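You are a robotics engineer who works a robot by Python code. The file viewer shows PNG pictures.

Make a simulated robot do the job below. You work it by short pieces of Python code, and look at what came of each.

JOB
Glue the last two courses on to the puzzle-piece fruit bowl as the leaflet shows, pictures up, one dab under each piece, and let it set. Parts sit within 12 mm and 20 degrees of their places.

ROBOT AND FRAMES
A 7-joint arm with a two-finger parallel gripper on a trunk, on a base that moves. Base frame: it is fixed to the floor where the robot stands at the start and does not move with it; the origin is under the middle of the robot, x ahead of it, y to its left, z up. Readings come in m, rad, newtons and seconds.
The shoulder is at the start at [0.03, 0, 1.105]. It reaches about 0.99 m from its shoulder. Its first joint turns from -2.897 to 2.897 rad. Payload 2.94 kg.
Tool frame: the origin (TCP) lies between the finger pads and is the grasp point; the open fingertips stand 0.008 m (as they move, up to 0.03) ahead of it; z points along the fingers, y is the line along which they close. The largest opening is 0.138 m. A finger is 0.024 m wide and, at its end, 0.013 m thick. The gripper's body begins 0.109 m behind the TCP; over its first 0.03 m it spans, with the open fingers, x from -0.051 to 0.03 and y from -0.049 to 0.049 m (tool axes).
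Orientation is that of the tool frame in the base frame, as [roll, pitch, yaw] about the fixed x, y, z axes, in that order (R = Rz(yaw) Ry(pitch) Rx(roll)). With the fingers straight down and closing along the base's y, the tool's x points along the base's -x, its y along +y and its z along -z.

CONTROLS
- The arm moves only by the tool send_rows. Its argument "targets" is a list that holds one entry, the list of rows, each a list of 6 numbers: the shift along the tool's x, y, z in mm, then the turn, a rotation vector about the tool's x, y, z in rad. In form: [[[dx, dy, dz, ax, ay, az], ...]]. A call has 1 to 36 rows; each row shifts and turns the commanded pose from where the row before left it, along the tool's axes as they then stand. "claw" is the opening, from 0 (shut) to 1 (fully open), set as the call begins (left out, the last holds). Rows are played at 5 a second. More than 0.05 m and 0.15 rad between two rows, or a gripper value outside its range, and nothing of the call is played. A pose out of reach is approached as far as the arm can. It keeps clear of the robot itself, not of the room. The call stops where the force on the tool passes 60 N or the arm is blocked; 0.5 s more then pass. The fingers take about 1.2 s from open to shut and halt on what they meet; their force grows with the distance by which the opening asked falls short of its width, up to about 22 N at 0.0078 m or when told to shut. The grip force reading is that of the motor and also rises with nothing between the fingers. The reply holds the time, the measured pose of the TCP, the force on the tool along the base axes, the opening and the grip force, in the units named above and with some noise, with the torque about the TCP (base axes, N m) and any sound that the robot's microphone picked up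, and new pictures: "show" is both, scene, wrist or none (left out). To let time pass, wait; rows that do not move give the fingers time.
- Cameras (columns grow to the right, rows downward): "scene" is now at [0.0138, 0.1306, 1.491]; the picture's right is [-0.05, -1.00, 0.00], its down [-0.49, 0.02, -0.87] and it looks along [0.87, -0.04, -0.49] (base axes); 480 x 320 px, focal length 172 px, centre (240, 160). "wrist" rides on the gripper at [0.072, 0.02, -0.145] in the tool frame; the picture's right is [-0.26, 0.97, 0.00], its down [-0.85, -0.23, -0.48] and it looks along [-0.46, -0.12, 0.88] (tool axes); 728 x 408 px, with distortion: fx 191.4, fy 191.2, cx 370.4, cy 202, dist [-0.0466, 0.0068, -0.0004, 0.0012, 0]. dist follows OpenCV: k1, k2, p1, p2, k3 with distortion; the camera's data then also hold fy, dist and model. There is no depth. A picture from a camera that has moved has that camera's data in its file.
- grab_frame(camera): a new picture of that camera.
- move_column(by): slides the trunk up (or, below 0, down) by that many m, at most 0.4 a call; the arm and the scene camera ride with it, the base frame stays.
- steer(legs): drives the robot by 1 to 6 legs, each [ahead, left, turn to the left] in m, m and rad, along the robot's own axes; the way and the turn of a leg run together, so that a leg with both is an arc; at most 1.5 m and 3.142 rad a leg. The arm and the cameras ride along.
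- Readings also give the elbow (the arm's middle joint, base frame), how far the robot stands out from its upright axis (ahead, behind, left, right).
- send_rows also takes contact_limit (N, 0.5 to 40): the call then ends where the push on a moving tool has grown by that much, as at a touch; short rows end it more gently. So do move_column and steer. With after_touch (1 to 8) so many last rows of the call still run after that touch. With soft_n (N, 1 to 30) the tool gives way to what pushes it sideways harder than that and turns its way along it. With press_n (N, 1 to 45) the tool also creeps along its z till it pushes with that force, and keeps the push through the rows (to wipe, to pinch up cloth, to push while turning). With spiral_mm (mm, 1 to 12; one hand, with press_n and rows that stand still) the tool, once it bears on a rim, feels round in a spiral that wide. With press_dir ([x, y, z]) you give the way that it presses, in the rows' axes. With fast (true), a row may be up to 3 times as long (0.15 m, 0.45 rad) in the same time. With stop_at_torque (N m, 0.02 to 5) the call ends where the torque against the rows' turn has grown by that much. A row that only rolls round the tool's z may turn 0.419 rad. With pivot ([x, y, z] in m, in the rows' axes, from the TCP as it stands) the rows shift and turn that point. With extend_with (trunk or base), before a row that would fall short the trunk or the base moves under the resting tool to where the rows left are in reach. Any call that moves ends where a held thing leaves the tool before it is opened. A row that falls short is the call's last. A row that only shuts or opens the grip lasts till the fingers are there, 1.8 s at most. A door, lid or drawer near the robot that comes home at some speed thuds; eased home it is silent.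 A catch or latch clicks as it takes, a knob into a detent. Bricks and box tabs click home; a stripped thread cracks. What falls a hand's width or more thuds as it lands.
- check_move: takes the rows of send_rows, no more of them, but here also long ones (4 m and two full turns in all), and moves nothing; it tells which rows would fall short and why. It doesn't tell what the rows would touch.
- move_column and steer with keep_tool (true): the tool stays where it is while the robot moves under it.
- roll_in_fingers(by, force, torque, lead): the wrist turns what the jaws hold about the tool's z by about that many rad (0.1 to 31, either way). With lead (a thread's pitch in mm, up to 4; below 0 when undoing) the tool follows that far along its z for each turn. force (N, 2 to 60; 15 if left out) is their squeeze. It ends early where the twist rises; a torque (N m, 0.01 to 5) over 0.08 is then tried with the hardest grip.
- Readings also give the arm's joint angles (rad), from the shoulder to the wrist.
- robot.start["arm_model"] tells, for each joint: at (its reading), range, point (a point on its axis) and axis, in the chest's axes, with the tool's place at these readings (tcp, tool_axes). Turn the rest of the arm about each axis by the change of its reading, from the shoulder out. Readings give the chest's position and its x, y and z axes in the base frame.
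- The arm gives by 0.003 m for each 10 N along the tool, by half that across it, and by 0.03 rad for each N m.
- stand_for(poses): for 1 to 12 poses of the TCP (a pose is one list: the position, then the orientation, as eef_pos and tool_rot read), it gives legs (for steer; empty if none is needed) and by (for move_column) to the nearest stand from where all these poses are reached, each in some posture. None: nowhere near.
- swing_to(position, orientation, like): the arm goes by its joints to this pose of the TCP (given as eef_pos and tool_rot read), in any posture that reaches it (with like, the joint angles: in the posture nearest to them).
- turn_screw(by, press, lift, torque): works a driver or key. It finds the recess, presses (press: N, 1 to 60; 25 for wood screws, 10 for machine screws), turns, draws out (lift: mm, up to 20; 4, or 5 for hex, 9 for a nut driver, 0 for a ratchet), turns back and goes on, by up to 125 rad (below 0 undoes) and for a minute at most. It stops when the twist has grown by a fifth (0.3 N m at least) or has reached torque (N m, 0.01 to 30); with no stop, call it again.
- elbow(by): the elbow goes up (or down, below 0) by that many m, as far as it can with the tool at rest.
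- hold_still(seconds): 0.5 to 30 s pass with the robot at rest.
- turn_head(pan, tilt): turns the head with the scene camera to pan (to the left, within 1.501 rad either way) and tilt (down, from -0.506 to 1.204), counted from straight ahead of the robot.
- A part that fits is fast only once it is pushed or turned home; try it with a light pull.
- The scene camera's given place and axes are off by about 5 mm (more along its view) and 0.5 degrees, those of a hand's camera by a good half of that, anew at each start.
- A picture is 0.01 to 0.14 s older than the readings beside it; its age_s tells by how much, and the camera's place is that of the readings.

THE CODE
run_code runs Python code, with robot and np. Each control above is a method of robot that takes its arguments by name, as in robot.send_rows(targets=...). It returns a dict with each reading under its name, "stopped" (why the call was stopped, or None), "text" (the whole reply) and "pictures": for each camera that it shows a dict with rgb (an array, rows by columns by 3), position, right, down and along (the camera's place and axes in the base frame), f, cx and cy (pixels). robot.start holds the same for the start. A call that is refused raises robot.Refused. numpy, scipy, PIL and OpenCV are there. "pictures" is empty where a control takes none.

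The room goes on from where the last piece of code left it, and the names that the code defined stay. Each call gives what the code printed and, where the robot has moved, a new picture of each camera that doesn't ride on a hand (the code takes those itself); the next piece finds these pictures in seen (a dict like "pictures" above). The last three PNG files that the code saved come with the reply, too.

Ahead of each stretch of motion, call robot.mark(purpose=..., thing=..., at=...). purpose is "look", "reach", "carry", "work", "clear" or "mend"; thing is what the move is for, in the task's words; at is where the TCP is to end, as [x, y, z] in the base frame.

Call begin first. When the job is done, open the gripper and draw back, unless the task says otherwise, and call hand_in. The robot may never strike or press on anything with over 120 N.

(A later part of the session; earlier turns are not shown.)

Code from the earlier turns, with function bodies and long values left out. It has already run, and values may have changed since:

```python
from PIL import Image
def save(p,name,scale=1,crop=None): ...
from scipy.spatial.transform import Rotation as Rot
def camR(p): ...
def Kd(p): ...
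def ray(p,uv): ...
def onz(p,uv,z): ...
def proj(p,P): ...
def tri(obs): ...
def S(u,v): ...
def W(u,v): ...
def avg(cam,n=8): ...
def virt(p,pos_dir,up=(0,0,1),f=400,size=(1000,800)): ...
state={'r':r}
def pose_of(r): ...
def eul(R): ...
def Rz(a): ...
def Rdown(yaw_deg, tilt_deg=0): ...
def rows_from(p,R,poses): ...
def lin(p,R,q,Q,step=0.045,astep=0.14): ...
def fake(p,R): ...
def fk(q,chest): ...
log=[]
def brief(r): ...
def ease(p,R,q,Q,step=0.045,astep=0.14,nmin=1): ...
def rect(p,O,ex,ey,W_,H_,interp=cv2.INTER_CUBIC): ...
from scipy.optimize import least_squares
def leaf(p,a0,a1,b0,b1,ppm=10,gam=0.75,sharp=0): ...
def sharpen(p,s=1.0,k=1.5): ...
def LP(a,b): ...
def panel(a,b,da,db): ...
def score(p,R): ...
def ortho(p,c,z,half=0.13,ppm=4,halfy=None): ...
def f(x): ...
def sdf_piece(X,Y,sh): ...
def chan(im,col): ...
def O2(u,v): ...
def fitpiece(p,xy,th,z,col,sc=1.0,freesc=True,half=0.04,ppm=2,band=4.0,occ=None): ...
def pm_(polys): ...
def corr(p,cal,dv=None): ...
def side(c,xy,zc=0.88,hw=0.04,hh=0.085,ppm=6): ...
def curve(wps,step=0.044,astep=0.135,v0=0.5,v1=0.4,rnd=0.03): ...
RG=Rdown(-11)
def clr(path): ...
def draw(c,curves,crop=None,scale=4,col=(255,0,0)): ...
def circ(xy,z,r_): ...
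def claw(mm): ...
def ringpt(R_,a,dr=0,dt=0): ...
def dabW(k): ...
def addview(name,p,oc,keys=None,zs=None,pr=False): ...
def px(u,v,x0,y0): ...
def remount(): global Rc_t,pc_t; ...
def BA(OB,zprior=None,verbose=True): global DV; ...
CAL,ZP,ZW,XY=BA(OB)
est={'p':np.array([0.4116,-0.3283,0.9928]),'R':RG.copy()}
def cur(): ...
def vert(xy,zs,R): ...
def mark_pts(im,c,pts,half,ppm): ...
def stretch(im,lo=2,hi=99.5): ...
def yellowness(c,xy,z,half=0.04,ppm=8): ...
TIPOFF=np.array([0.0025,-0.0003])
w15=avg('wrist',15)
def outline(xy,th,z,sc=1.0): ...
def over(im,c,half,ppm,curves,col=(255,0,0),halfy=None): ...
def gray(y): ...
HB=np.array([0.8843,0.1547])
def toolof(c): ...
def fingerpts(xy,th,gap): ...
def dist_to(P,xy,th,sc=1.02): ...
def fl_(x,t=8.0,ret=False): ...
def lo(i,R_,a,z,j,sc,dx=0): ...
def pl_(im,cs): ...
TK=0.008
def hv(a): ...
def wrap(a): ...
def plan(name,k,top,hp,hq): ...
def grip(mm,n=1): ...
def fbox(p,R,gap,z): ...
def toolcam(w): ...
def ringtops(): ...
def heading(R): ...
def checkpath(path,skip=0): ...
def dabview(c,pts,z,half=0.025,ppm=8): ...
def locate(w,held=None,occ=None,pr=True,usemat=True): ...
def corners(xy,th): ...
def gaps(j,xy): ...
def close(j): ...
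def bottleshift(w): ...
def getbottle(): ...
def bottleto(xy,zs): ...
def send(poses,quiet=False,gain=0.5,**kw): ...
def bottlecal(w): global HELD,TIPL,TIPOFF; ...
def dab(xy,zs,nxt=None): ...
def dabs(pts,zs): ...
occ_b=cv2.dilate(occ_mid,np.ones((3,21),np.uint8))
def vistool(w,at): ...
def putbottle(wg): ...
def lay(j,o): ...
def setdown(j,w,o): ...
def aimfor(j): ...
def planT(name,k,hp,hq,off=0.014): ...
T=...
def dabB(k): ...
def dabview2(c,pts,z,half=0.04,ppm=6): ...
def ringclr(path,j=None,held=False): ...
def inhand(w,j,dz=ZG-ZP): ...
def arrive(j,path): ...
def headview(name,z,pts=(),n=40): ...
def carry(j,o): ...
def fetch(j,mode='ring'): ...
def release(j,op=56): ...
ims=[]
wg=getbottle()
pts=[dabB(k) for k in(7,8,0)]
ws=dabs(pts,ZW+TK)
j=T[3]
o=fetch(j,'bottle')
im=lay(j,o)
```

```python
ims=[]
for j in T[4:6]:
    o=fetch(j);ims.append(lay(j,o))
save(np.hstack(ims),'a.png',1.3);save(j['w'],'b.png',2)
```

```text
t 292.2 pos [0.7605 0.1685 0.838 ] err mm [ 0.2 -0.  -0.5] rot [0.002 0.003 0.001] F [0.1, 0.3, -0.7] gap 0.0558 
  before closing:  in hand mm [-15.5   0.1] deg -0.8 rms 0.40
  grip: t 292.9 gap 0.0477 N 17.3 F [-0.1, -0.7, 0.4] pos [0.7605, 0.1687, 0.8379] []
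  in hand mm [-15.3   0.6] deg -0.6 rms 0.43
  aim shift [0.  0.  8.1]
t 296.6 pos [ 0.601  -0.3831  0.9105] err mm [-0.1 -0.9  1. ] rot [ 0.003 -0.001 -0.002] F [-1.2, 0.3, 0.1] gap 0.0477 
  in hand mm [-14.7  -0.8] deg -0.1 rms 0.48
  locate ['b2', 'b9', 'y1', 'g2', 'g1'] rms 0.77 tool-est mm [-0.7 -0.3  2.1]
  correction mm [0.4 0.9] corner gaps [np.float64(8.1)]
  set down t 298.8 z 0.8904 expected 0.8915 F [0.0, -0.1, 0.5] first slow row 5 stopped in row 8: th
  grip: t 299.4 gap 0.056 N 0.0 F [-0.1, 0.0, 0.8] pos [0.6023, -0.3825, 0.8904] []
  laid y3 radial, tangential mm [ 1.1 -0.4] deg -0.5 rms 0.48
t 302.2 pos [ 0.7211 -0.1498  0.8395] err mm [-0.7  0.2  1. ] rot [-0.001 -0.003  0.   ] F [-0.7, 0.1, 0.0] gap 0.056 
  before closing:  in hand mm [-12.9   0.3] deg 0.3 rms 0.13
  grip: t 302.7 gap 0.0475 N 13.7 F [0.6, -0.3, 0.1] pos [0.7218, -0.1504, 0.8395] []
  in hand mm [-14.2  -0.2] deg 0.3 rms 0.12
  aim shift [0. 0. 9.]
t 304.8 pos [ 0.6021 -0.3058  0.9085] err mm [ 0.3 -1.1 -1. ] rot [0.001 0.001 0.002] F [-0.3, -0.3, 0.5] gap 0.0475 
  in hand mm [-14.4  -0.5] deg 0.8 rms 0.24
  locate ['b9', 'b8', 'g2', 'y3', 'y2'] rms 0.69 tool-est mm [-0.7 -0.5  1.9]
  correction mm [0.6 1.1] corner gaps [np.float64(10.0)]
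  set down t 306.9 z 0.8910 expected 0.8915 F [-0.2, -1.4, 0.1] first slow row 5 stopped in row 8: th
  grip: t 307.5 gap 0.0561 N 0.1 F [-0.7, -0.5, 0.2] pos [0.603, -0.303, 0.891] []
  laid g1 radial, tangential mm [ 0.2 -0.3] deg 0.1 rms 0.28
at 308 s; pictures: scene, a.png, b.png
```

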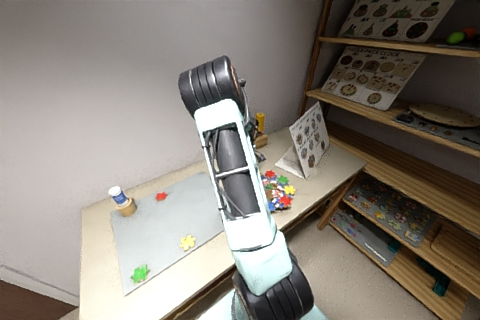

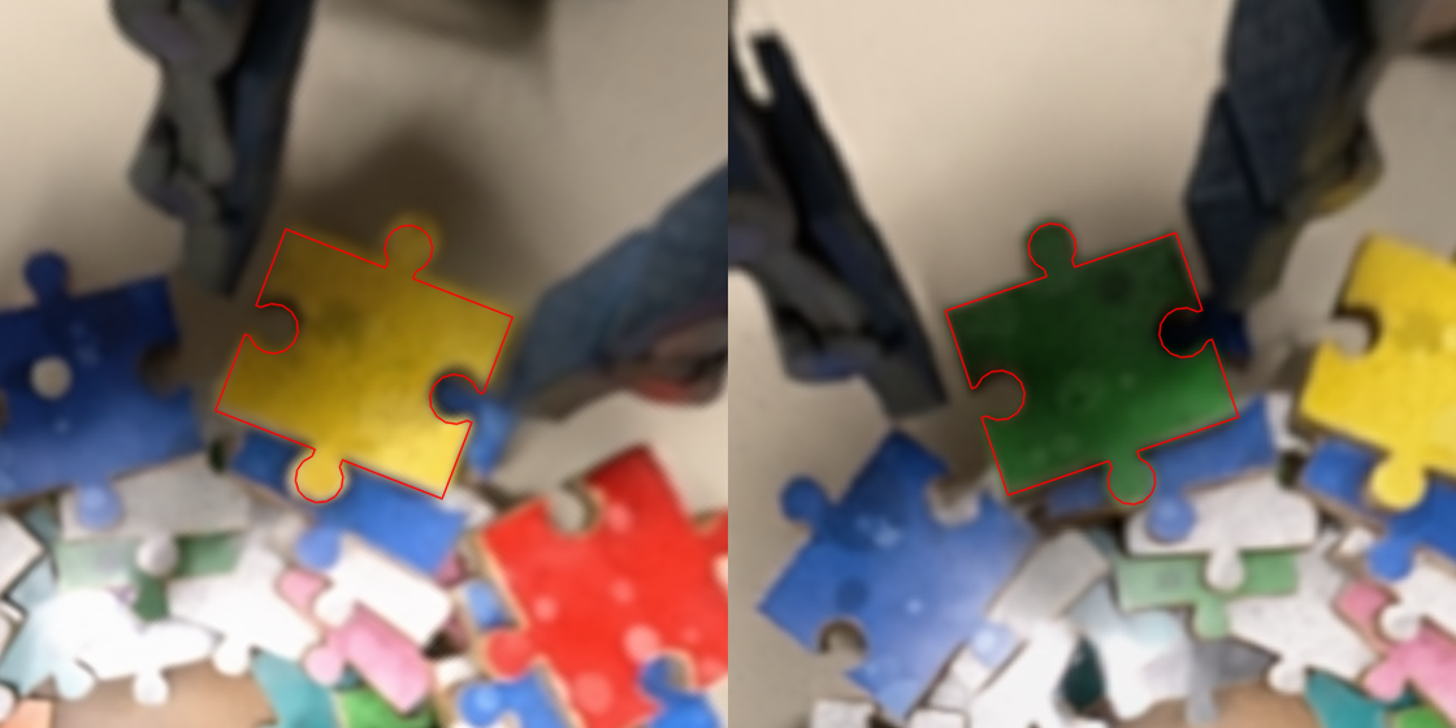

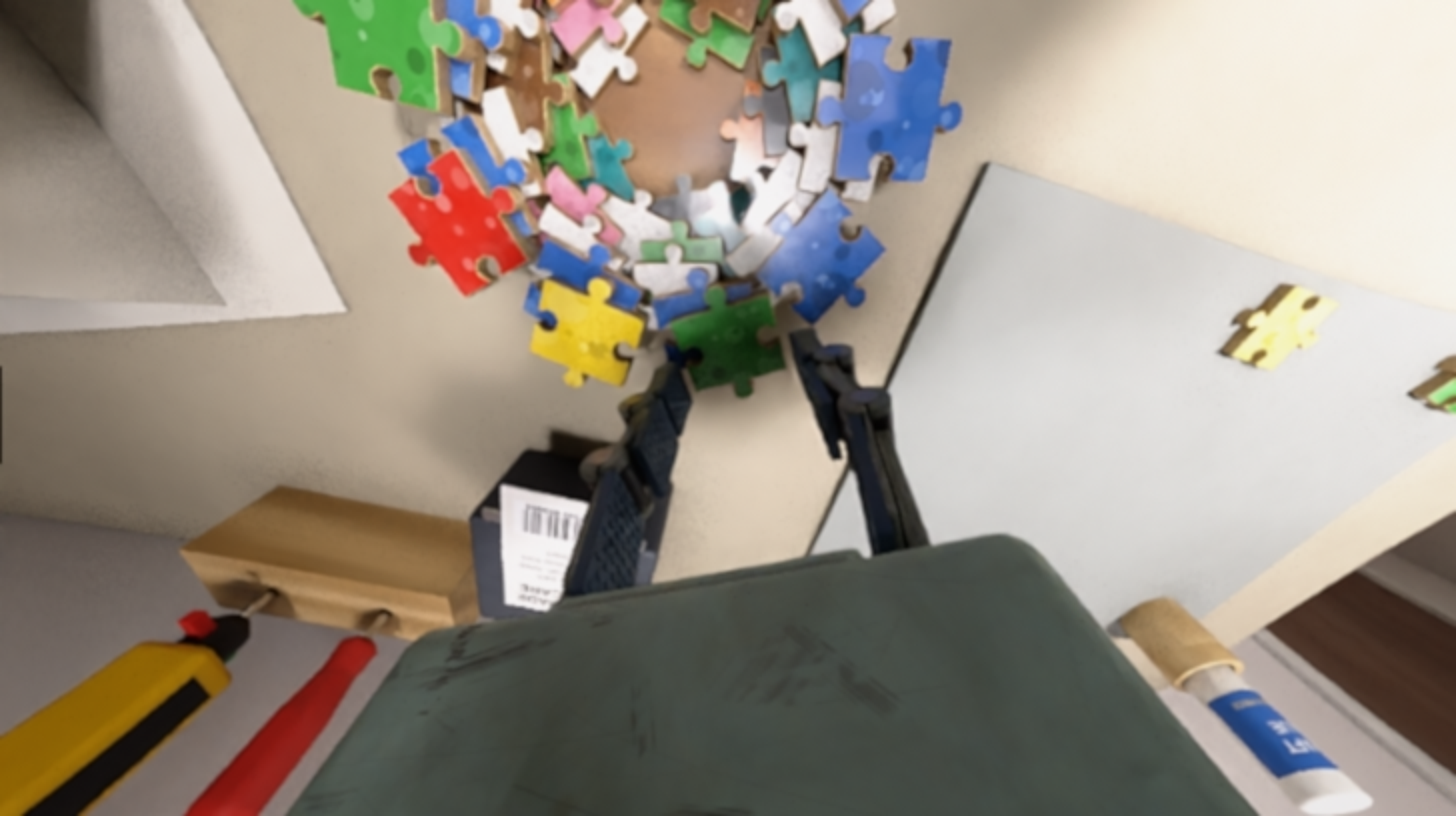

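```python
GRASP=np.array([0.8843,0.153,0.925])
wg=getbottle();bottlecal(wg)
pts=[dabB(k) for k in(1,2,3)];ws=dabs(pts,ZW+TK)
save(np.hstack([dabview2(corr(ws[0],CAL),pts[:1],ZW+TK),dabview2(corr(ws[1],CAL),pts[:2],ZW+TK)]),'a.png')
im=putbottle(wg);save(im,'c.png',0.7)
s22=headview('b.png',ZW+TK)
```

```text
t 311.5 pos [0.8829 0.1561 0.9246] err mm [-1.4  3.1 -0.4] rot [ 0.002  0.003 -0.003] F [-0.6, 0.2, 0.5] gap 0.0561 
  grip: t 312.6 gap 0.0395 N 9.0 F [1.1, 0.5, -0.1] pos [0.8826, 0.1551, 0.9254] []
  label shift px [np.float64(-5.5), np.float64(-1.0)]
  held at [0.8829 0.1554 0.925 ] tip offset [-0.0006  0.0003] length 0.10398750000000011
t 316.3 pos [ 0.5494 -0.2692  0.9789] err mm [ 0.7 -3.6  1.6] rot [ 0.002  0.003 -0.003] F [-0.4, -1.1, -1.1] gap 0.0395 
dab t 319.4 slow rows 4 - 16 ['a touch in row 7; it went on from row 17'] stop z 0.9645 (expected 0.9643) None 0.0395
dab t 322.4 slow rows 4 - 16 ['a touch in row 7; it went on from row 17'] stop z 0.9661 (expected 0.9643) None 0.0395
dab t 324.8 slow rows 4 - 16 ['a touch in row 6; it went on from row 17'] stop z 0.9669 (expected 0.9643) None 0.0395
  locate ['r3'] rms 0.30 tool-est mm [-0.4 -0.4  0.5]
Traceback (most recent call last):
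  File "code62", line 6, in <module>
    im=putbottle(wg);save(im,'c.png',0.7)
  File "code46", line 10, in putbottle
    assert 'every row' in robot.check_move(targets=[rows_from(p,R,path)])['text']
           ^^^^^^^^^^^^^^^^^^^^^^^^^^^^^^^^^^^^^^^^^^^^^^^^^^^^^^^^^^^^^^^^^^^^^^
AssertionError
at 325 s; pictures: scene, a.png
```

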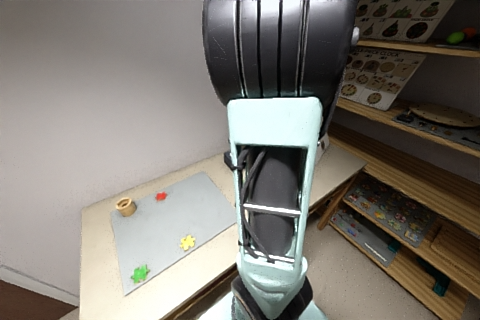

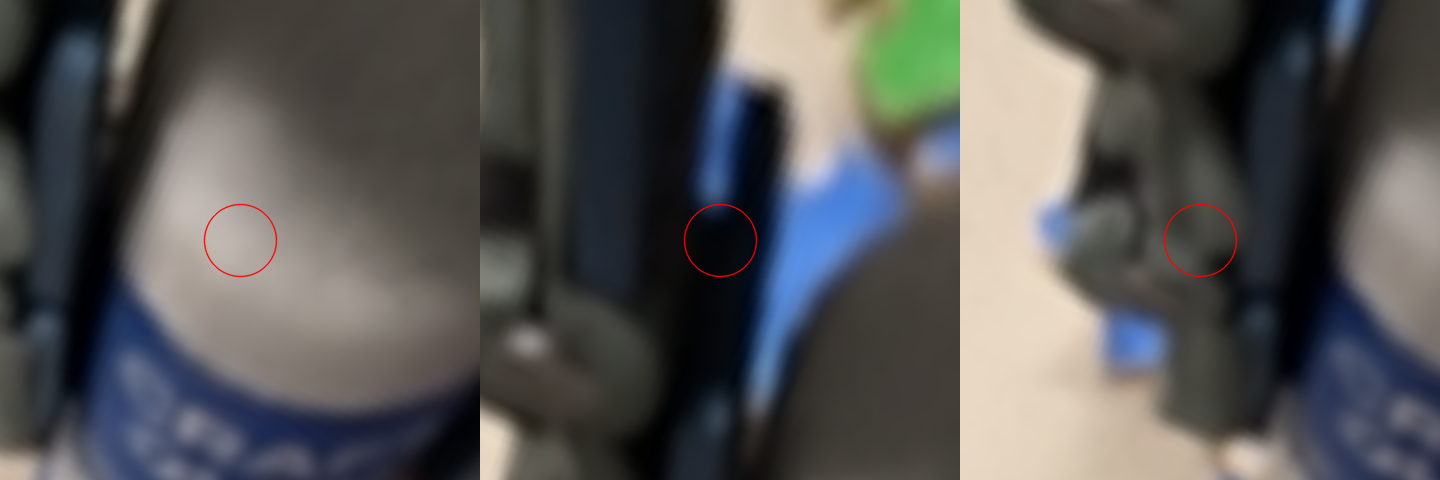

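```python
print(state['r']['text'])
p,R=cur();q=HELD[:2];d=q-p[:2];L=np.linalg.norm(d);u=d/L;zh=HELD[2]+0.061
path=curve([(p,R),(np.r_[p[:2]+u*0.08,max(p[2]+0.012,0.995)],RG),(np.r_[q-u*0.04,zh+0.018],RG),(np.r_[q,zh],RG)],v0=0.5)
print(robot.check_move(targets=[rows_from(p,R,path)])['text']);print(np.array([a for a,_ in path]))
print(bottleshift(ws[2]),bottleshift(wg))
save(np.hstack([np.array(Image.fromarray(w['rgb']).crop((325,135,415,245)).resize((450,550),Image.BICUBIC)) for w in (w15,wg,ws[2])]),'a.png')
```

```text
time_s: 324.8
eef_pos: [0.4301, -0.2746, 0.9869]
tool_rot: [-3.14, -0.003, 2.953]
ft_force: [-0.3, 0.3, -1.4]
moment: [-0.01, -0.01, 0.0]
finger_gap: 0.0395
grip_force: 7.8
joint angles: [-0.059, 0.154, -0.927, 2.192, 0.159, 0.862, -0.967]
elbow: [0.3104, -0.0151, 1.4611]
joints allow a turn about the tool's z of: [3.491, -0.175]
a touch in row 6; it went on from row 17
trunk travel left (down, up): [-0.328, 0.126]
robot x, y, heading: [0.2104, 0.0289, -0.185]
stands out: [0.326, 0.283, 0.283, 0.309]
chest position: [0.2093, 0.0296, 1.1076]
chest axes: [[0.9821, -0.1886, 0.0001], [0.1886, 0.9821, 0.0], [-0.0001, 0.0, 1.0]]
head pan, tilt: [-0.6, 0.7]
would fall short: row 15, 16 (row 15: the arm is stretched; short by 0.059 m and 0.0 rad; no clear posture reaches the last pose from here; it does with the base 0.141 m ahead and 0.141 to the left; with extend_with the robot looks for a place from which the rows are in reach)
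[[ 0.4452 -0.2603  0.9907]
 [ 0.4754 -0.2316  0.9977]
 [ 0.506  -0.2025  0.9995]
 [ 0.5367 -0.1734  1.0003]
 [ 0.5673 -0.1443  1.0011]
 [ 0.5979 -0.1152  1.0018]
 [ 0.6286 -0.0861  1.0023]
 [ 0.6592 -0.057   1.0028]
 [ 0.6899 -0.0279  1.0031]
 [ 0.7205  0.0012  1.0034]
 [ 0.7512  0.0303  1.0037]
 [ 0.7818  0.0594  1.0038]
 [ 0.8125  0.0885  1.0039]
 [ 0.8431  0.1176  1.004 ]
 [ 0.8723  0.1453  0.9944]
 [ 0.8829  0.1554  0.986 ]]
[np.float64(-0.75), np.float64(-1.0)] [np.float64(-5.5), np.float64(-1.0)]
at 325 s; pictures: scene, a.png
```

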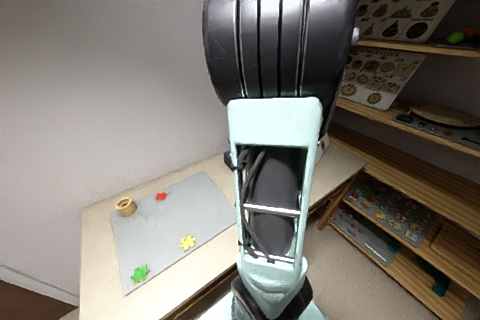

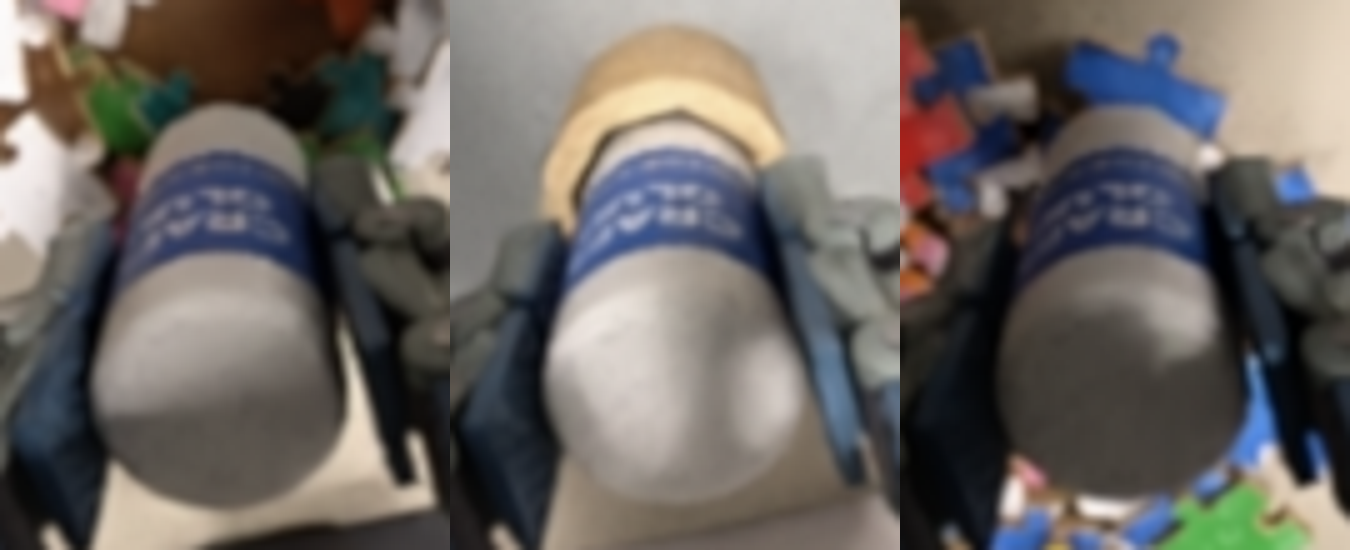

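```python
def chk(path): return robot.check_move(targets=[rows_from(*cur(),path)])['text'][:230]
e1=(np.r_[q-u*0.04,zh+0.018],RG);e2=(np.r_[q,zh],RG)
print('one row',chk([e2]))
print('finer',chk(curve([(p,R),(np.r_[p[:2]+u*0.08,0.999],RG),e1,e2],step=0.03)))
for via in ((0.52,-0.25,0.998),(0.55,-0.22,0.995),(0.60,-0.24,1.0),(0.5,-0.18,0.99)):
    print(via,chk(curve([(p,R),(np.array(via),RG),e1,e2],v0=0.5)))
print('first 14',chk(path[:14]))
```

```text
one row would fall short: row 1 (row 1: the arm is stretched; short by 0.085 m and 0.0 rad; no clear posture reaches the last pose from here; it does with the base 0.141 m ahead and 0.141 to the left; with extend_with the robot looks for 
finer would fall short: row 21, 22, 23 (row 21: the arm is stretched; short by 0.014 m and 0.0 rad; no clear posture reaches the last pose from here; it does with the base 0.141 m ahead and 0.141 to the left; with extend_with the robot 
(0.52, -0.25, 0.998) would fall short: row 15, 16 (row 15: the arm is stretched; short by 0.058 m and 0.0 rad; no clear posture reaches the last pose from here; it does with the base 0.141 m ahead and 0.141 to the left; with extend_with the robot look
(0.55, -0.22, 0.995) would fall short: row 15, 16 (row 15: the arm is stretched; short by 0.059 m and 0.0 rad; no clear posture reaches the last pose from here; it does with the base 0.141 m ahead and 0.141 to the left; with extend_with the robot look
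(0.6, -0.24, 1.0) would fall short: row 16, 17 (row 16: the arm is stretched; short by 0.059 m and 0.0 rad; no clear posture reaches the last pose from here; it does with the base 0.141 m ahead and 0.141 to the left; with extend_with the robot look
(0.5, -0.18, 0.99) would fall short: row 4 (row 4: joint 4 at its end (1 is at the shoulder); short by 0.074 m and 0.0 rad; no clear posture reaches the last pose from here; it does with the base 0.141 m ahead and 0.141 to the left; with extend_with
first 14 every row is in reach
at 325 s; pictures: scene
```

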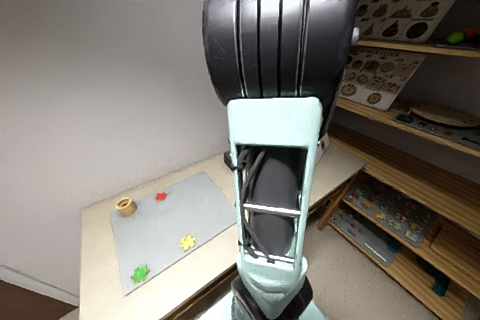

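```python
print(est,RG,eul(est['R']),sep='\n');print(np.array(rows_from(*cur(),path))[:4])
for v in ((0.1,0,0),(0.2,0,0),(0.4,0,0),(0.45,0.2,0),(0,0.1,0),(0.07,0.095,0),(-0.1,0,0),(0,-0.1,0),(0.45,0.43,-0.06),(0.45,0.43,0)):
    print(v,chk([(p+np.array(v),RG)]))
print(robot.stand_for(poses=[[*q,zh]+eul(RG)])['text'])
```

```text
{'p': array([ 0.4301, -0.2746,  0.9869]), 'R': array([[-0.9817,  0.1903, -0.0005],
       [ 0.1903,  0.9817, -0.0001],
       [ 0.0004, -0.0002, -1.    ]])}
[[-0.9816  0.1908  0.    ]
 [ 0.1908  0.9816  0.    ]
 [ 0.      0.     -1.    ]]
[-3.141353106911986, -0.0004496551327772824, 2.950115774501858]
[[-12.0686  16.9145  -3.8559  -0.0001  -0.0001   0.0001]
 [-24.2049  33.9323  -6.9457  -0.0001  -0.0002   0.0003]
 [-24.5058  34.3716  -1.7975  -0.0001  -0.0001   0.0001]
 [-24.5285  34.4114  -0.8763   0.       0.       0.    ]]
(0.1, 0, 0) every row is in reach
(0.2, 0, 0) every row is in reach
(0.4, 0, 0) every row is in reach
(0.45, 0.2, 0) every row is in reach
(0, 0.1, 0) would fall short: row 1 (row 1: joint 4 at its end (1 is at the shoulder); short by 0.08 m and 0.0 rad; the last pose is in reach with the trunk moved by -0.1 m; with extend_with the robot looks for a place from which the rows are
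(0.07, 0.095, 0) would fall short: row 1 (row 1: joint 4 at its end (1 is at the shoulder); short by 0.026 m and 0.0 rad; the last pose is in reach with the trunk moved by -0.05 m; with extend_with the robot looks for a place from which the rows a
(-0.1, 0, 0) every row is in reach
(0, -0.1, 0) every row is in reach
(0.45, 0.43, -0.06) would fall short: row 1 (row 1: joint 4 at its end (1 is at the shoulder); short by 0.87 m and 0.0 rad; no clear posture reaches the last pose from here; it does with the base 0.0 m ahead and 0.2 to the left; with extend_with the 
(0.45, 0.43, 0) would fall short: row 1 (row 1: the arm is stretched; short by 0.084 m and 0.0 rad; no clear posture reaches the last pose from here; it does with the base 0.141 m ahead and 0.141 to the left; with extend_with the robot looks for 
legs: [[0.0, 0.15, 0.0]]
by: 0.1
at 325 s; pictures: scene
```

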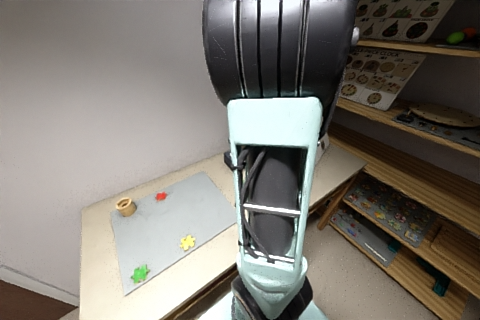

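```python
SH=np.array([0.2388,0.024,1.1076])
def lastok(goal,via=None,Rg=RG):
    path=curve([(p,R)]+([(np.array(via),Rg)] if via is not None else [])+[(np.array(goal),Rg)],step=0.035)[:36]
    t=robot.check_move(targets=[rows_from(p,R,path)])['text']
    if 'every row' in t: print(goal,'ok; wrist dist %.3f'%np.linalg.norm(np.array(goal)+[0,0,.272]-SH));return
    i=int(t.split('row ')[1].split()[0].strip(','));a=path[i-1][0];print(goal,'first short',a,'wrist dist %.3f'%np.linalg.norm(a+[0,0,.272]-SH),t[t.find('('):][:110])
for g_ in ((1.0,-0.27,0.987),(1.0,-0.1,0.987),(1.0,0.1,0.987),(0.95,0.22,0.987),(0.43,-0.9,0.987),(0.885,0.155,0.93),(0.87,0.03,0.84)):
    lastok(g_,via=(0.55,-0.25,0.99) if g_[0]>0.5 else None)
for ps in ([[*p]+eul(RG)],[[0.885,0.155,0.925]+eul(RG)],[[0.86,0.03,0.84]+eul(Rdown(63))],[[0.8,0.1,0.99]+eul(RG)]):
    print(ps[0][:3],robot.stand_for(poses=ps)['text'])
print([ (round(r_['time_s']),r_['joint angles']) for r_ in log if abs(r_['eef_pos'][0]-0.884)<0.01 and r_['eef_pos'][2]>0.97])
print([ (round(r_['time_s']),r_['joint angles'],r_['eef_pos']) for r_ in log if 150<r_['time_s']<155 or r_['time_s']>316])
```

```text
(1.0, -0.27, 0.987) ok; wrist dist 0.830
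(1.0, -0.1, 0.987) ok; wrist dist 0.786
(1.0, 0.1, 0.987) first short [1.    0.1   0.987] wrist dist 0.780 (row 22: the arm is stretched; short by 0.006 m and 0.0 rad; the last pose is in reach with the trunk moved by
(0.95, 0.22, 0.987) first short [0.9224 0.1411 0.9879] wrist dist 0.710 (row 20: the arm is stretched; short by 0.07 m and 0.0 rad; no clear posture reaches the last pose from here; 
(0.43, -0.9, 0.987) first short [ 0.4301 -0.4318  0.9869] wrist dist 0.517 (row 5: the arm is stretched; short by 0.012 m and 0.0 rad; no clear posture reaches the last pose from here; 
(0.885, 0.155, 0.93) first short [0.8709 0.1106 0.9381] wrist dist 0.646 (row 19: the arm is stretched; short by 0.026 m and 0.0 rad; no clear posture reaches the last pose from here;
(0.87, 0.03, 0.84) ok; wrist dist 0.631
[np.float64(0.4301), np.float64(-0.2746), np.float64(0.9869)] legs: []
by: 0.0
[0.885, 0.155, 0.925] legs: [[0.0, 0.15, 0.0]]
by: 0.1
[0.86, 0.03, 0.84] legs: [[0.075, 0.075, 0.0]]
by: -0.2
[0.8, 0.1, 0.99] legs: []
by: 0.1
[(18, [-0.681, 0.998, -0.756, 0.846, 0.616, 1.47, 0.131]), (43, [-0.675, 1.004, -0.723, 0.871, 0.6, 1.433, 0.141]), (103, [-0.648, 1.033, -0.702, 0.805, 0.59, 1.459, 0.164]), (157, [-0.576, 0.97, -0.473, 0.841, 0.391, 1.401, 0.225]), (216, [-0.641, 1.009, -0.661, 0.834, 0.557, 1.433, 0.171]), (274, [-0.67, 1.007, -0.723, 0.855, 0.602, 1.438, 0.141])]
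[(151, [-0.028, 0.218, -0.887, 2.187, 0.229, 0.829, -1.002], [0.4423, -0.2752, 0.9672]), (154, [-0.033, 0.201, -0.89, 2.175, 0.206, 0.85, -0.983], [0.4432, -0.2768, 0.9763]), (316, [-0.122, 0.384, -0.822, 1.969, 0.346, 0.934, -0.876], [0.5494, -0.2692, 0.9789]), (319, [-0.162, 0.222, -0.88, 2.154, 0.223, 0.859, -0.857], [0.4895, -0.2491, 0.9775]), (322, [-0.049, 0.178, -0.923, 2.199, 0.188, 0.843, -0.995], [0.4319, -0.2751, 0.9791]), (325, [-0.059, 0.154, -0.927, 2.192, 0.159, 0.862, -0.967], [0.4301, -0.2746, 0.9869])]
at 325 s; pictures: scene
```

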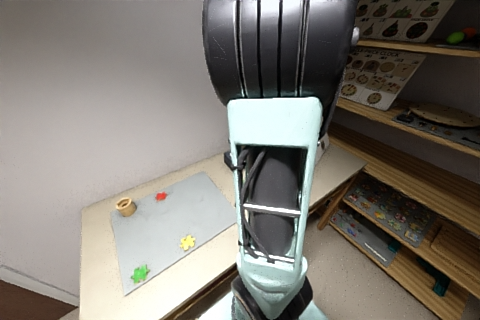

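```python
def probe(v,n,Rg=RG):
    path=[(p+np.array(v)*i,Rg) for i in range(1,n+1)]
    print(v,robot.check_move(targets=[rows_from(p,R,path)])['text'][:260])
for v,n in (((0.04,0,0),25),((0.04,0,0),25),((0,-0.04,0),15),((0,-0.01,0),30),((0,0.01,0),20),((0,0,0.04),15),((0,0,-0.04),20),((0.028,-0.028,0),20),((0.028,0.028,0),25)):
    probe(v,n)
pf,Rf,pts_=fk(state['r']['joint angles'],np.zeros(3));Rb_=Rz(-0.1897)
print(Rb_@pf+state['r']['chest position'],eul(Rb_@Rf))
```

```text
(0.04, 0, 0) would fall short: row 24, 25 (row 24: the arm is stretched; short by 0.006 m and 0.0 rad; no clear posture reaches the last pose from here; it does with the base 0.1 m ahead and 0.0 to the left; it does with the tool turned by [0.07, -0.489, 0.14] rad about th
(0.04, 0, 0) would fall short: row 24, 25 (row 24: the arm is stretched; short by 0.006 m and 0.0 rad; no clear posture reaches the last pose from here; it does with the base 0.1 m ahead and 0.0 to the left; it does with the tool turned by [0.07, -0.489, 0.14] rad about th
(0, -0.04, 0) would fall short: row 4, 5, 6, 7, 8, 9, 10, 11, 12, 13, 14, 15 (row 4: the arm is stretched; short by 0.017 m and 0.0 rad; no clear posture reaches the last pose from here; with extend_with the robot looks for a place from which the rows are in reach)
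(0, -0.01, 0) would fall short: row 16, 17, 18, 19, 20, 21, 22, 23, 24, 25, 26, 27, 28, 29, 30 (row 16: the arm is stretched; short by 0.018 m and 0.0 rad; no clear posture reaches the last pose from here; it does with the base 0.0 m ahead and -0.6 to the left; with extend_
(0, 0.01, 0) would fall short: row 7, 8, 9, 10, 11, 12, 13, 14, 15, 16, 17, 19 (row 7: joint 4 at its end (1 is at the shoulder); short by 0.01 m and 0.0 rad; the last pose is in reach with the trunk moved by -0.1 m; with extend_with the robot looks for a place from which 
(0, 0, 0.04) would fall short: row 7, 8, 9, 10, 11, 12, 13, 14, 15 (row 7: joint 6 at its end (1 is at the shoulder); short by 0.042 m and 0.0 rad; no clear posture reaches the last pose from here; with extend_with the robot looks for a place from which the rows are in rea
(0, 0, -0.04) would fall short: row 9, 10, 11, 12, 13, 14, 15, 16, 17, 18, 19, 20 (row 9: the arm would meet the robot's body; short by 0.032 m and 0.0 rad; no clear posture reaches the last pose from here; with extend_with the robot looks for a place from which the rows ar
(0.028, -0.028, 0) would fall short: row 6, 7, 8, 9, 10, 11, 12, 13, 14, 15, 16, 17, 18, 19, 20 (row 6: the arm is stretched; short by 0.06 m and 0.0 rad; no clear posture reaches the last pose from here; with extend_with the robot looks for a place from which the rows are in re
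(0.028, 0.028, 0) would fall short: row 4, 18, 19, 20, 21, 22, 23, 24, 25 (row 4: joint 4 at its end (1 is at the shoulder); short by 0.022 m and 0.0 rad; no clear posture reaches the last pose from here; with extend_with the robot looks for a place from which the rows are in r
[ 0.4302 -0.2751  0.9864] [-3.1390652280935436, -0.0012382545434537207, 2.952720333217526]
at 325 s; pictures: scene
```

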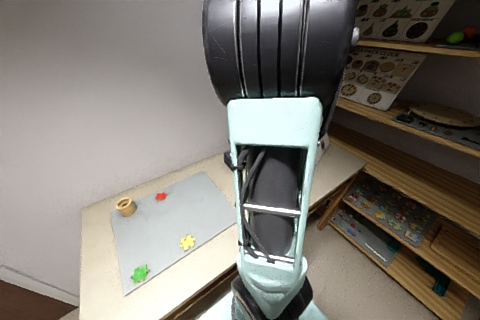

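```python
for a in ((0.43,-0.5,0.987),(0.43,-0.56,0.987),(0.43,-0.75,0.987),(0.7,-0.27,0.987),(0.8,-0.27,0.987),(1.0,-0.27,0.987),(1.2,-0.27,0.987),(0.7,0.0,0.987),(0.8,0.05,0.9),(0.75,0.15,0.9),(0.6,0.4,0.95)):
    print(a,'d %.3f'%np.linalg.norm(np.array(a)+[0,0,.272]-SH),robot.stand_for(poses=[list(a)+eul(RG)])['text'].replace('\n',' '))
print('dab aims',[ (x-TIPOFF).round(4) for x in pts])
print([(r_['time_s'],r_['eef_pos'],r_['tool_rot']) for r_ in log[-6:]])
```

```text
(0.43, -0.5, 0.987) d 0.578 legs: [] by: 0.1
(0.43, -0.56, 0.987) d 0.633 legs: [[0.0, -0.075, 0.0]] by: 0.0
(0.43, -0.75, 0.987) d 0.812 legs: [[0.0, -0.3, 0.0]] by: 0.0
(0.7, -0.27, 0.987) d 0.568 legs: [] by: 0.0
(0.8, -0.27, 0.987) d 0.651 legs: [[0.0, -0.075, 0.0]] by: 0.1
(1.0, -0.27, 0.987) d 0.830 legs: None by: None
(1.2, -0.27, 0.987) d 1.016 legs: None by: None
(0.7, 0.0, 0.987) d 0.486 legs: [] by: 0.0
(0.8, 0.05, 0.9) d 0.565 legs: [] by: 0.0
(0.75, 0.15, 0.9) d 0.530 legs: [] by: 0.0
(0.6, 0.4, 0.95) d 0.534 legs: [] by: 0.0
dab aims [array([ 0.5487, -0.2656]), array([ 0.4887, -0.2487]), array([ 0.4313, -0.2742])]
[(311.5, [0.8829, 0.1561, 0.9246], [-3.14, -0.003, 2.953]), (312.6, [0.8826, 0.1551, 0.9254], [-3.14, -0.003, 2.953]), (316.3, [0.5494, -0.2692, 0.9789], [-3.14, -0.003, 2.953]), (319.4, [0.4895, -0.2491, 0.9775], [-3.14, -0.003, 2.953]), (322.4, [0.4319, -0.2751, 0.9791], [-3.14, -0.003, 2.953]), (324.8, [0.4301, -0.2746, 0.9869], [-3.14, -0.003, 2.953])]
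at 325 s; pictures: scene
```

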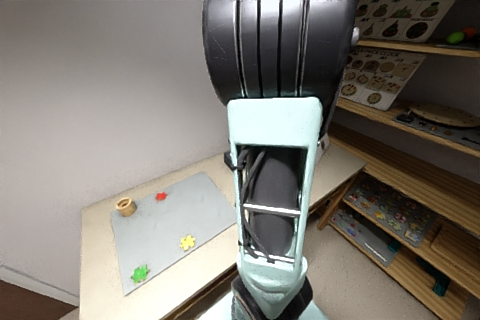

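```python
chest=np.array(state['r']['chest position']);Rb_=Rz(-0.1897)
def fkw(qj): a,B,_=fk(qj,np.zeros(3));return Rb_@a+chest,Rb_@B
def ik(pt_,Rt_,q0):
    def f(x): a,B=fkw(x);return np.r_[(a-pt_)*100,Rot.from_matrix(Rt_.T@B).as_rotvec()*30,(x-q0)*0.05]
    return least_squares(f,q0).x
q0=np.array(state['r']['joint angles']);tg=np.array([0.49,-0.245,1.02]);q1=ik(tg,RG,q0);print(q0,q1)
line=np.array([fkw(q0+(q1-q0)*t)[0] for t in np.linspace(0,1,6)]);print(line)
assert line[:,2].min()>0.985
robot.mark(purpose='carry',thing='glue bottle (back to its holder)',at=HELD.tolist())
r=robot.swing_to(position=tg.tolist(),orientation=eul(RG),like=q1.tolist());state['r']=r;log.append(r);print(r['text'])
est['p']=(np.array(r['eef_pos'])+tg)/2;est['R']=RG.copy();p,R=cur()
for v,n in (((0.04,0,0),16),((0,-0.04,0),15),((0.028,0.028,0),25)): probe(v,n)
```

```text
[-0.059  0.154 -0.927  2.192  0.159  0.862 -0.967] [-0.1909  0.1139 -0.8675  2.1035  0.1055  0.967  -0.7312]
[[ 0.4302 -0.2751  0.9864]
 [ 0.4428 -0.2701  0.9928]
 [ 0.4551 -0.2645  0.9994]
 [ 0.4671 -0.2585  1.0061]
 [ 0.4787 -0.252   1.013 ]
 [ 0.49   -0.245   1.02  ]]
time_s: 325.8
eef_pos: [0.49, -0.2456, 1.0198]
tool_rot: [3.141, 0.0, 2.952]
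ft_force: [-0.1, -0.2, -0.5]
moment: [0.06, 0.01, 0.04]
finger_gap: 0.0395
grip_force: 9.0
joint angles: [-0.19, 0.115, -0.867, 2.103, 0.106, 0.967, -0.735]
elbow: [0.3051, -0.0028, 1.4636]
trunk travel left (down, up): [-0.328, 0.126]
robot x, y, heading: [0.2104, 0.0289, -0.185]
stands out: [0.38, 0.283, 0.283, 0.283]
chest position: [0.2094, 0.0295, 1.1076]
chest axes: [[0.9821, -0.1886, 0.0], [0.1886, 0.9821, 0.0002], [0.0, -0.0002, 1.0]]
head pan, tilt: [-0.6, 0.7]
(0.04, 0, 0) would fall short: row 10, 11, 12, 13, 14, 15, 16 (row 10: the arm is stretched; short by 0.017 m and 0.0 rad; no clear posture reaches the last pose from here; it does with the base 0.3 m ahead and 0.0 to the left; with extend_with the robot looks for a place 
(0, -0.04, 0) would fall short: row 10, 11, 12, 13, 14, 15 (row 10: the arm is stretched; short by 0.027 m and 0.0 rad; no clear posture reaches the last pose from here; it does with the base 0.212 m ahead and -0.212 to the left; with extend_with the robot looks for a place
(0.028, 0.028, 0) would fall short: row 16, 17, 18, 19, 20, 21, 22, 23, 24, 25 (row 16: the arm is stretched; short by 0.037 m and 0.0 rad; no clear posture reaches the last pose from here; it does with the base 0.318 m ahead and 0.318 to the left; with extend_with the robot lo
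at 326 s; pictures: scene
```

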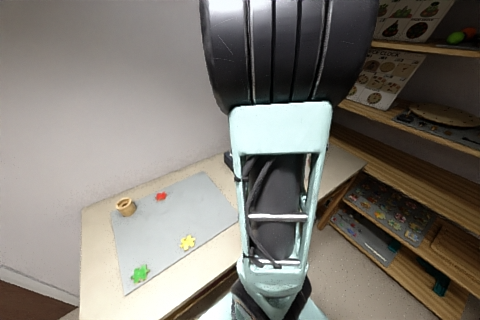

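```python
def putbottle(wg):
    _,hv_=vistool(wg,HELD)
    p,R=cur();q=HELD[:2];d=q-p[:2];L=np.linalg.norm(d);u=d/L;zh=HELD[2]+0.061
    robot.mark(purpose='carry',thing='glue bottle (back to its holder)',at=HELD.tolist())
    path=curve([(p,R),(np.r_[q-u*0.04,zh+0.018],RG),(np.r_[q,zh],RG)],v0=0.5)
    ck=robot.check_move(targets=[rows_from(p,R,path)])['text'];assert 'every row' in ck,ck
    r=send(path);w=avg('wrist',8);c2,pt,Rt=locate(w,occ=occ_b);state['w']=w;state['hv']=hv_
    save(np.hstack([over(ortho(c_,HB,0.870,0.05,6),HB,0.05,6,[circ(HB,0,0.03),circ(HB,0,0.022)]) for c_ in (vistool(wg,HELD)[0],c2)]),'a.png')
    d=(hv_-pt)[:2];print('  correction mm',(d*1000).round(1),'held',HELD,hv_,'now',pt);return d
dcor=putbottle(wg)
```

```text
locate ['r3'] rms 0.30 tool-est mm [-0.4 -0.4  0.5]
t 329.1 pos [0.8836 0.1554 0.9855] err mm [ 0.7  0.  -0.5] rot [0.001 0.003 0.004] F [-0.4, 0.6, -1.2] gap 0.0395 
  locate ['r3'] rms 0.10 tool-est mm [0.2 0.2 0. ]
  locate ['r3'] rms 0.30 tool-est mm [-0.4 -0.4  0.5]
  correction mm [-0.9 -0.6] held [0.8829 0.1554 0.925 ] [0.8825 0.155  0.9254] now [0.8834 0.1556 0.9858]
at 329 s; pictures: scene, a.png
```

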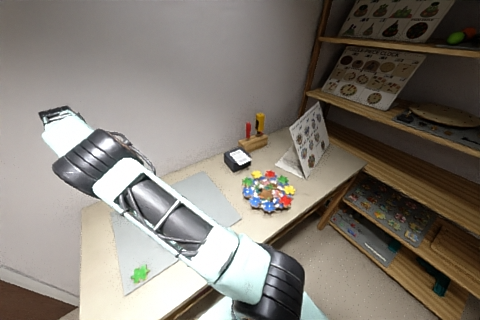

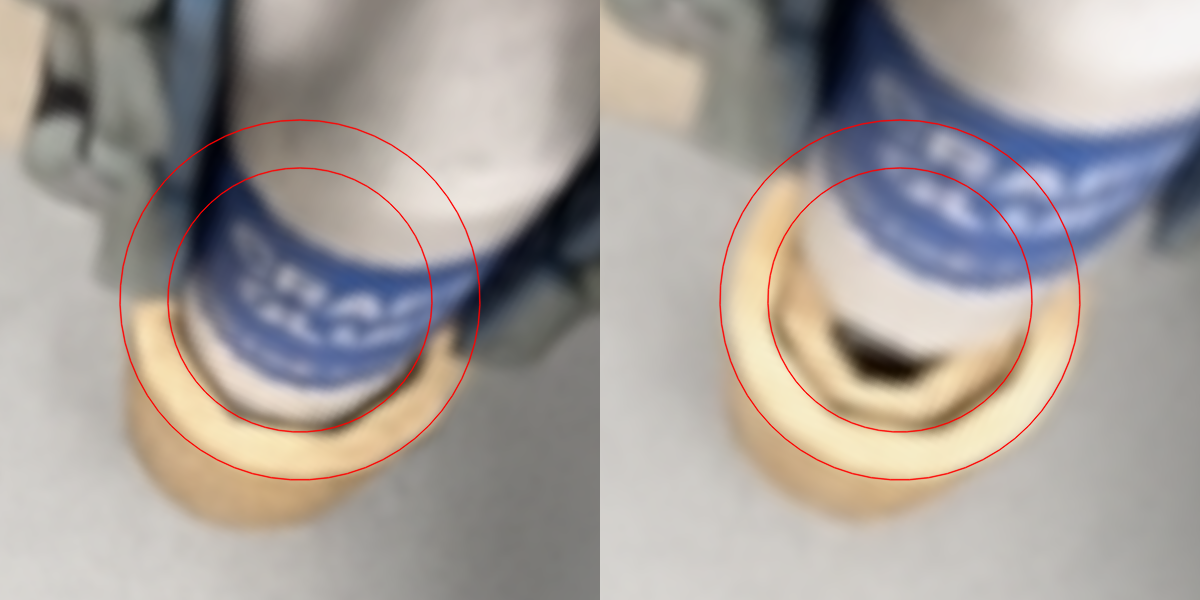

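```python
p,R=cur();q=p[:2]+dcor+[0.0005,-0.001];z=HELD[2]
r=send(vert(q,[z+0.046,z+0.022],RG)+vert(q,z+np.array([0.016,0.011,0.006,0.003,0.001,0]),RG),contact_limit=4)
assert abs(r['eef_pos'][2]-z)<0.003
robot.mark(purpose='clear',thing='glue bottle',at=[*q,0.99])
grip(56);w=avg('wrist',6);save(w,'a.png',4,(310,125,430,250))
j=T[6];j['short']=0.024*hv(52)
o=fetch(j,'bottle');aimfor(j);r=carry(j,o);w=avg('wrist',15);o2=inhand(w,j);c2,pt,Rt=locate(w,o)
save(dabview2(c2,pts,ZW+TK),'b.png');save(w,'c.png',2)
```

```text
t 332.1 pos [0.8825 0.1541 0.9266] err mm [-0.3  0.3  1.6] rot [0.001 0.001 0.003] F [-1.1, -0.1, 1.3] gap 0.0395 
  grip: t 332.9 gap 0.0552 N 0.0 F [0.4, 0.2, 0.2] pos [0.8823, 0.1554, 0.925] []
t 336.4 pos [0.8624 0.0293 0.8379] err mm [-0.1  0.5 -0.6] rot [ 0.003 -0.003 -0.001] F [0.3, -0.4, 0.1] gap 0.0552 
  before closing:  in hand mm [-14.4   0.3] deg -0.1 rms 0.09
  grip: t 337.1 gap 0.0472 N 17.3 F [-0.1, 0.2, -0.1] pos [0.8624, 0.0293, 0.8381] []
  in hand mm [-14.7  -0.4] deg -0.0 rms 0.08
  aim shift [0. 0. 9.]
t 340.0 pos [ 0.5696 -0.228   0.9091] err mm [ 1.1 -2.8 -0.4] rot [-0.005 -0.002 -0.004] F [0.0, -0.1, -0.2] gap 0.0472 
  in hand mm [-15.   -0.2] deg -0.2 rms 0.24
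  locate ['g1', 'b9', 'b8', 'b7', 'y3'] rms 0.80 tool-est mm [-0.2 -1.9  1.1]
at 340 s; pictures: scene, a.png, b.png, c.png
```

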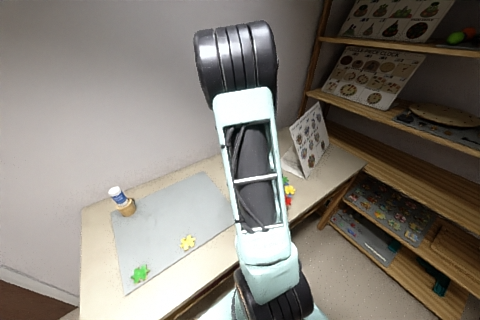

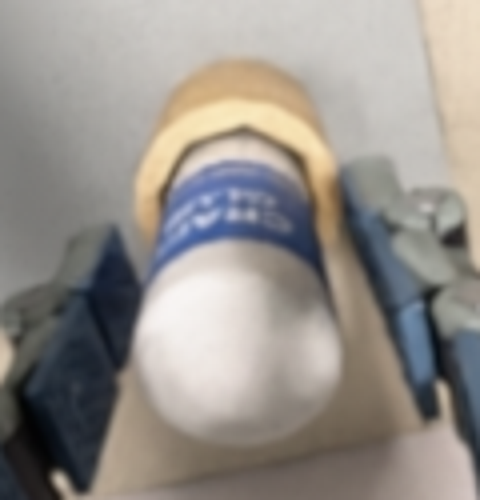

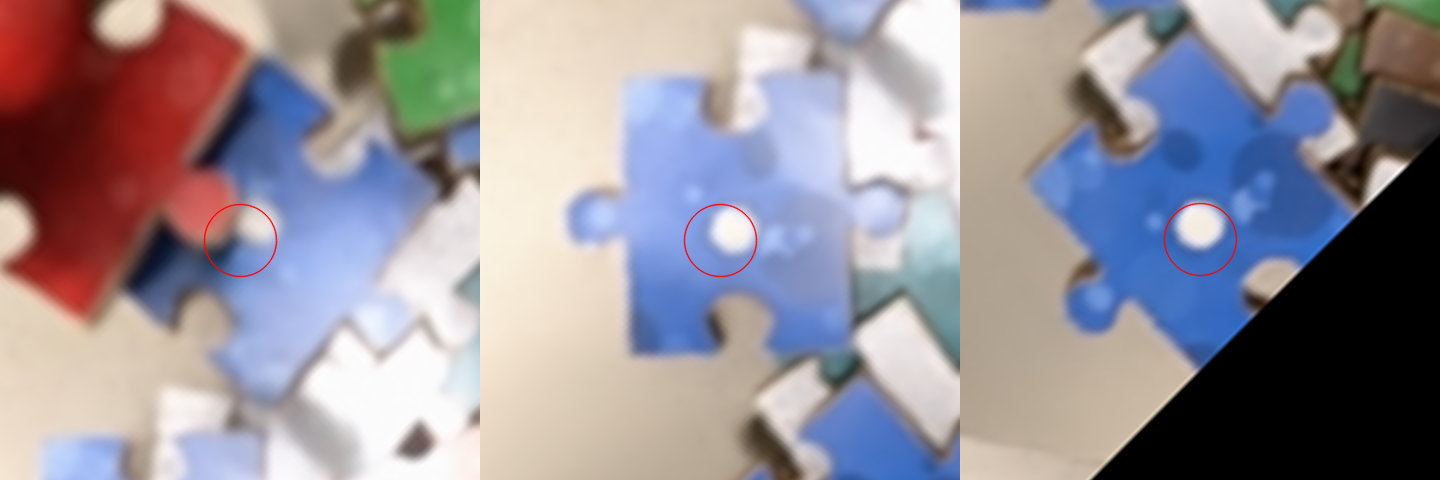

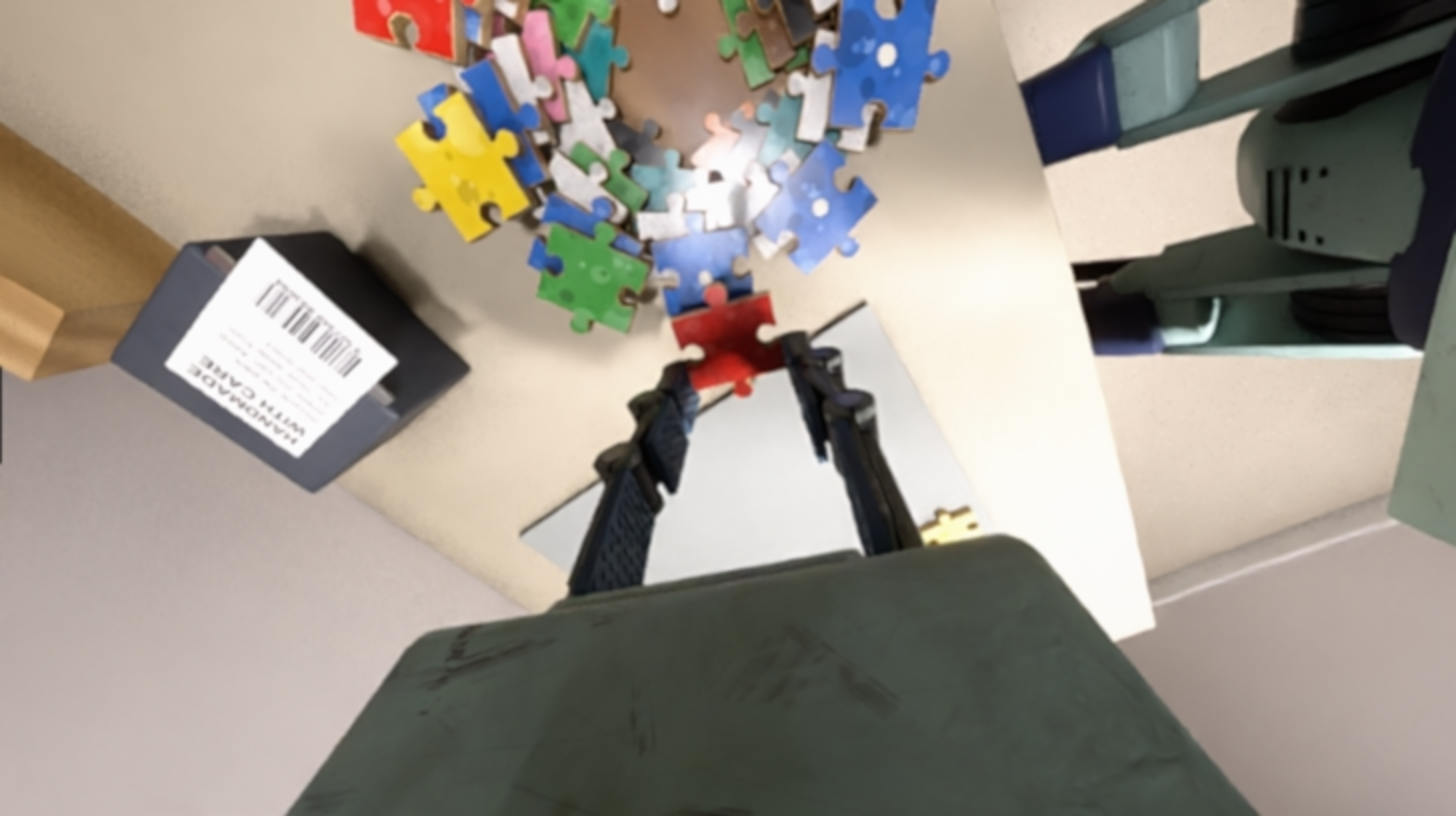

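```python
o['xy'][0]=(o['xy'][0]+o2['xy'][0])/2
setdown(j,w,o);ims=[release(j)]
j=T[7];o=fetch(j);ims.append(lay(j,o))
save(np.hstack(ims),'a.png',1.3);save(j['w'],'b.png',2);print(state['r']['joint angles'])
```

```text
locate ['g1', 'b9', 'b8', 'b7', 'y3'] rms 0.80 tool-est mm [-0.2 -1.9  1.1]
  correction mm [-0.3  3.4] corner gaps [np.float64(9.7)]
  set down t 343.2 z 0.8901 expected 0.8915 F [1.1, -1.0, -0.2] first slow row 9 stopped in row 14: t
  grip: t 343.8 gap 0.0559 N 0.0 F [0.2, -0.7, 0.4] pos [0.5538, -0.2412, 0.8901] []
  laid r3 radial, tangential mm [0.9 0.6] deg 0.3 rms 0.33
t 346.6 pos [0.5772 0.0602 0.8383] err mm [ 0.7 -0.9 -0.2] rot [0.004 0.003 0.003] F [0.0, -0.6, 0.5] gap 0.0559 
  before closing:  in hand mm [-13.3   0.7] deg -0.3 rms 0.13
  grip: t 347.3 gap 0.0477 N 16.9 F [-0.1, -0.4, 0.0] pos [0.5772, 0.0601, 0.8384] []
  in hand mm [-13.5  -0.3] deg 0.3 rms 0.16
  aim shift [0. 0. 9.]
t 349.8 pos [ 0.4771 -0.2297  0.9085] err mm [-0.8  0.6 -1. ] rot [ 0.002  0.002 -0.001] F [0.8, 0.2, 0.3] gap 0.0477 
  in hand mm [-13.6  -0.7] deg 0.3 rms 0.43
  locate ['g1', 'b7', 'y3'] rms 0.98 tool-est mm [-0.  -0.9  0.8]
  correction mm [0.5 0.6] corner gaps [np.float64(9.2)]
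  set down t 352.0 z 0.8913 expected 0.8915 F [-0.4, 0.0, -0.3] first slow row 5 stopped in row 9: th
  grip: t 352.6 gap 0.056 N 0.0 F [0.1, 0.0, 0.3] pos [0.4783, -0.2292, 0.8913] []
  laid y2 radial, tangential mm [-0.  -1.7] deg -0.0 rms 0.46
[0.339, 0.305, -0.314, 2.299, 0.176, 0.557, -2.702]
at 353 s; pictures: scene, a.png, b.png
```

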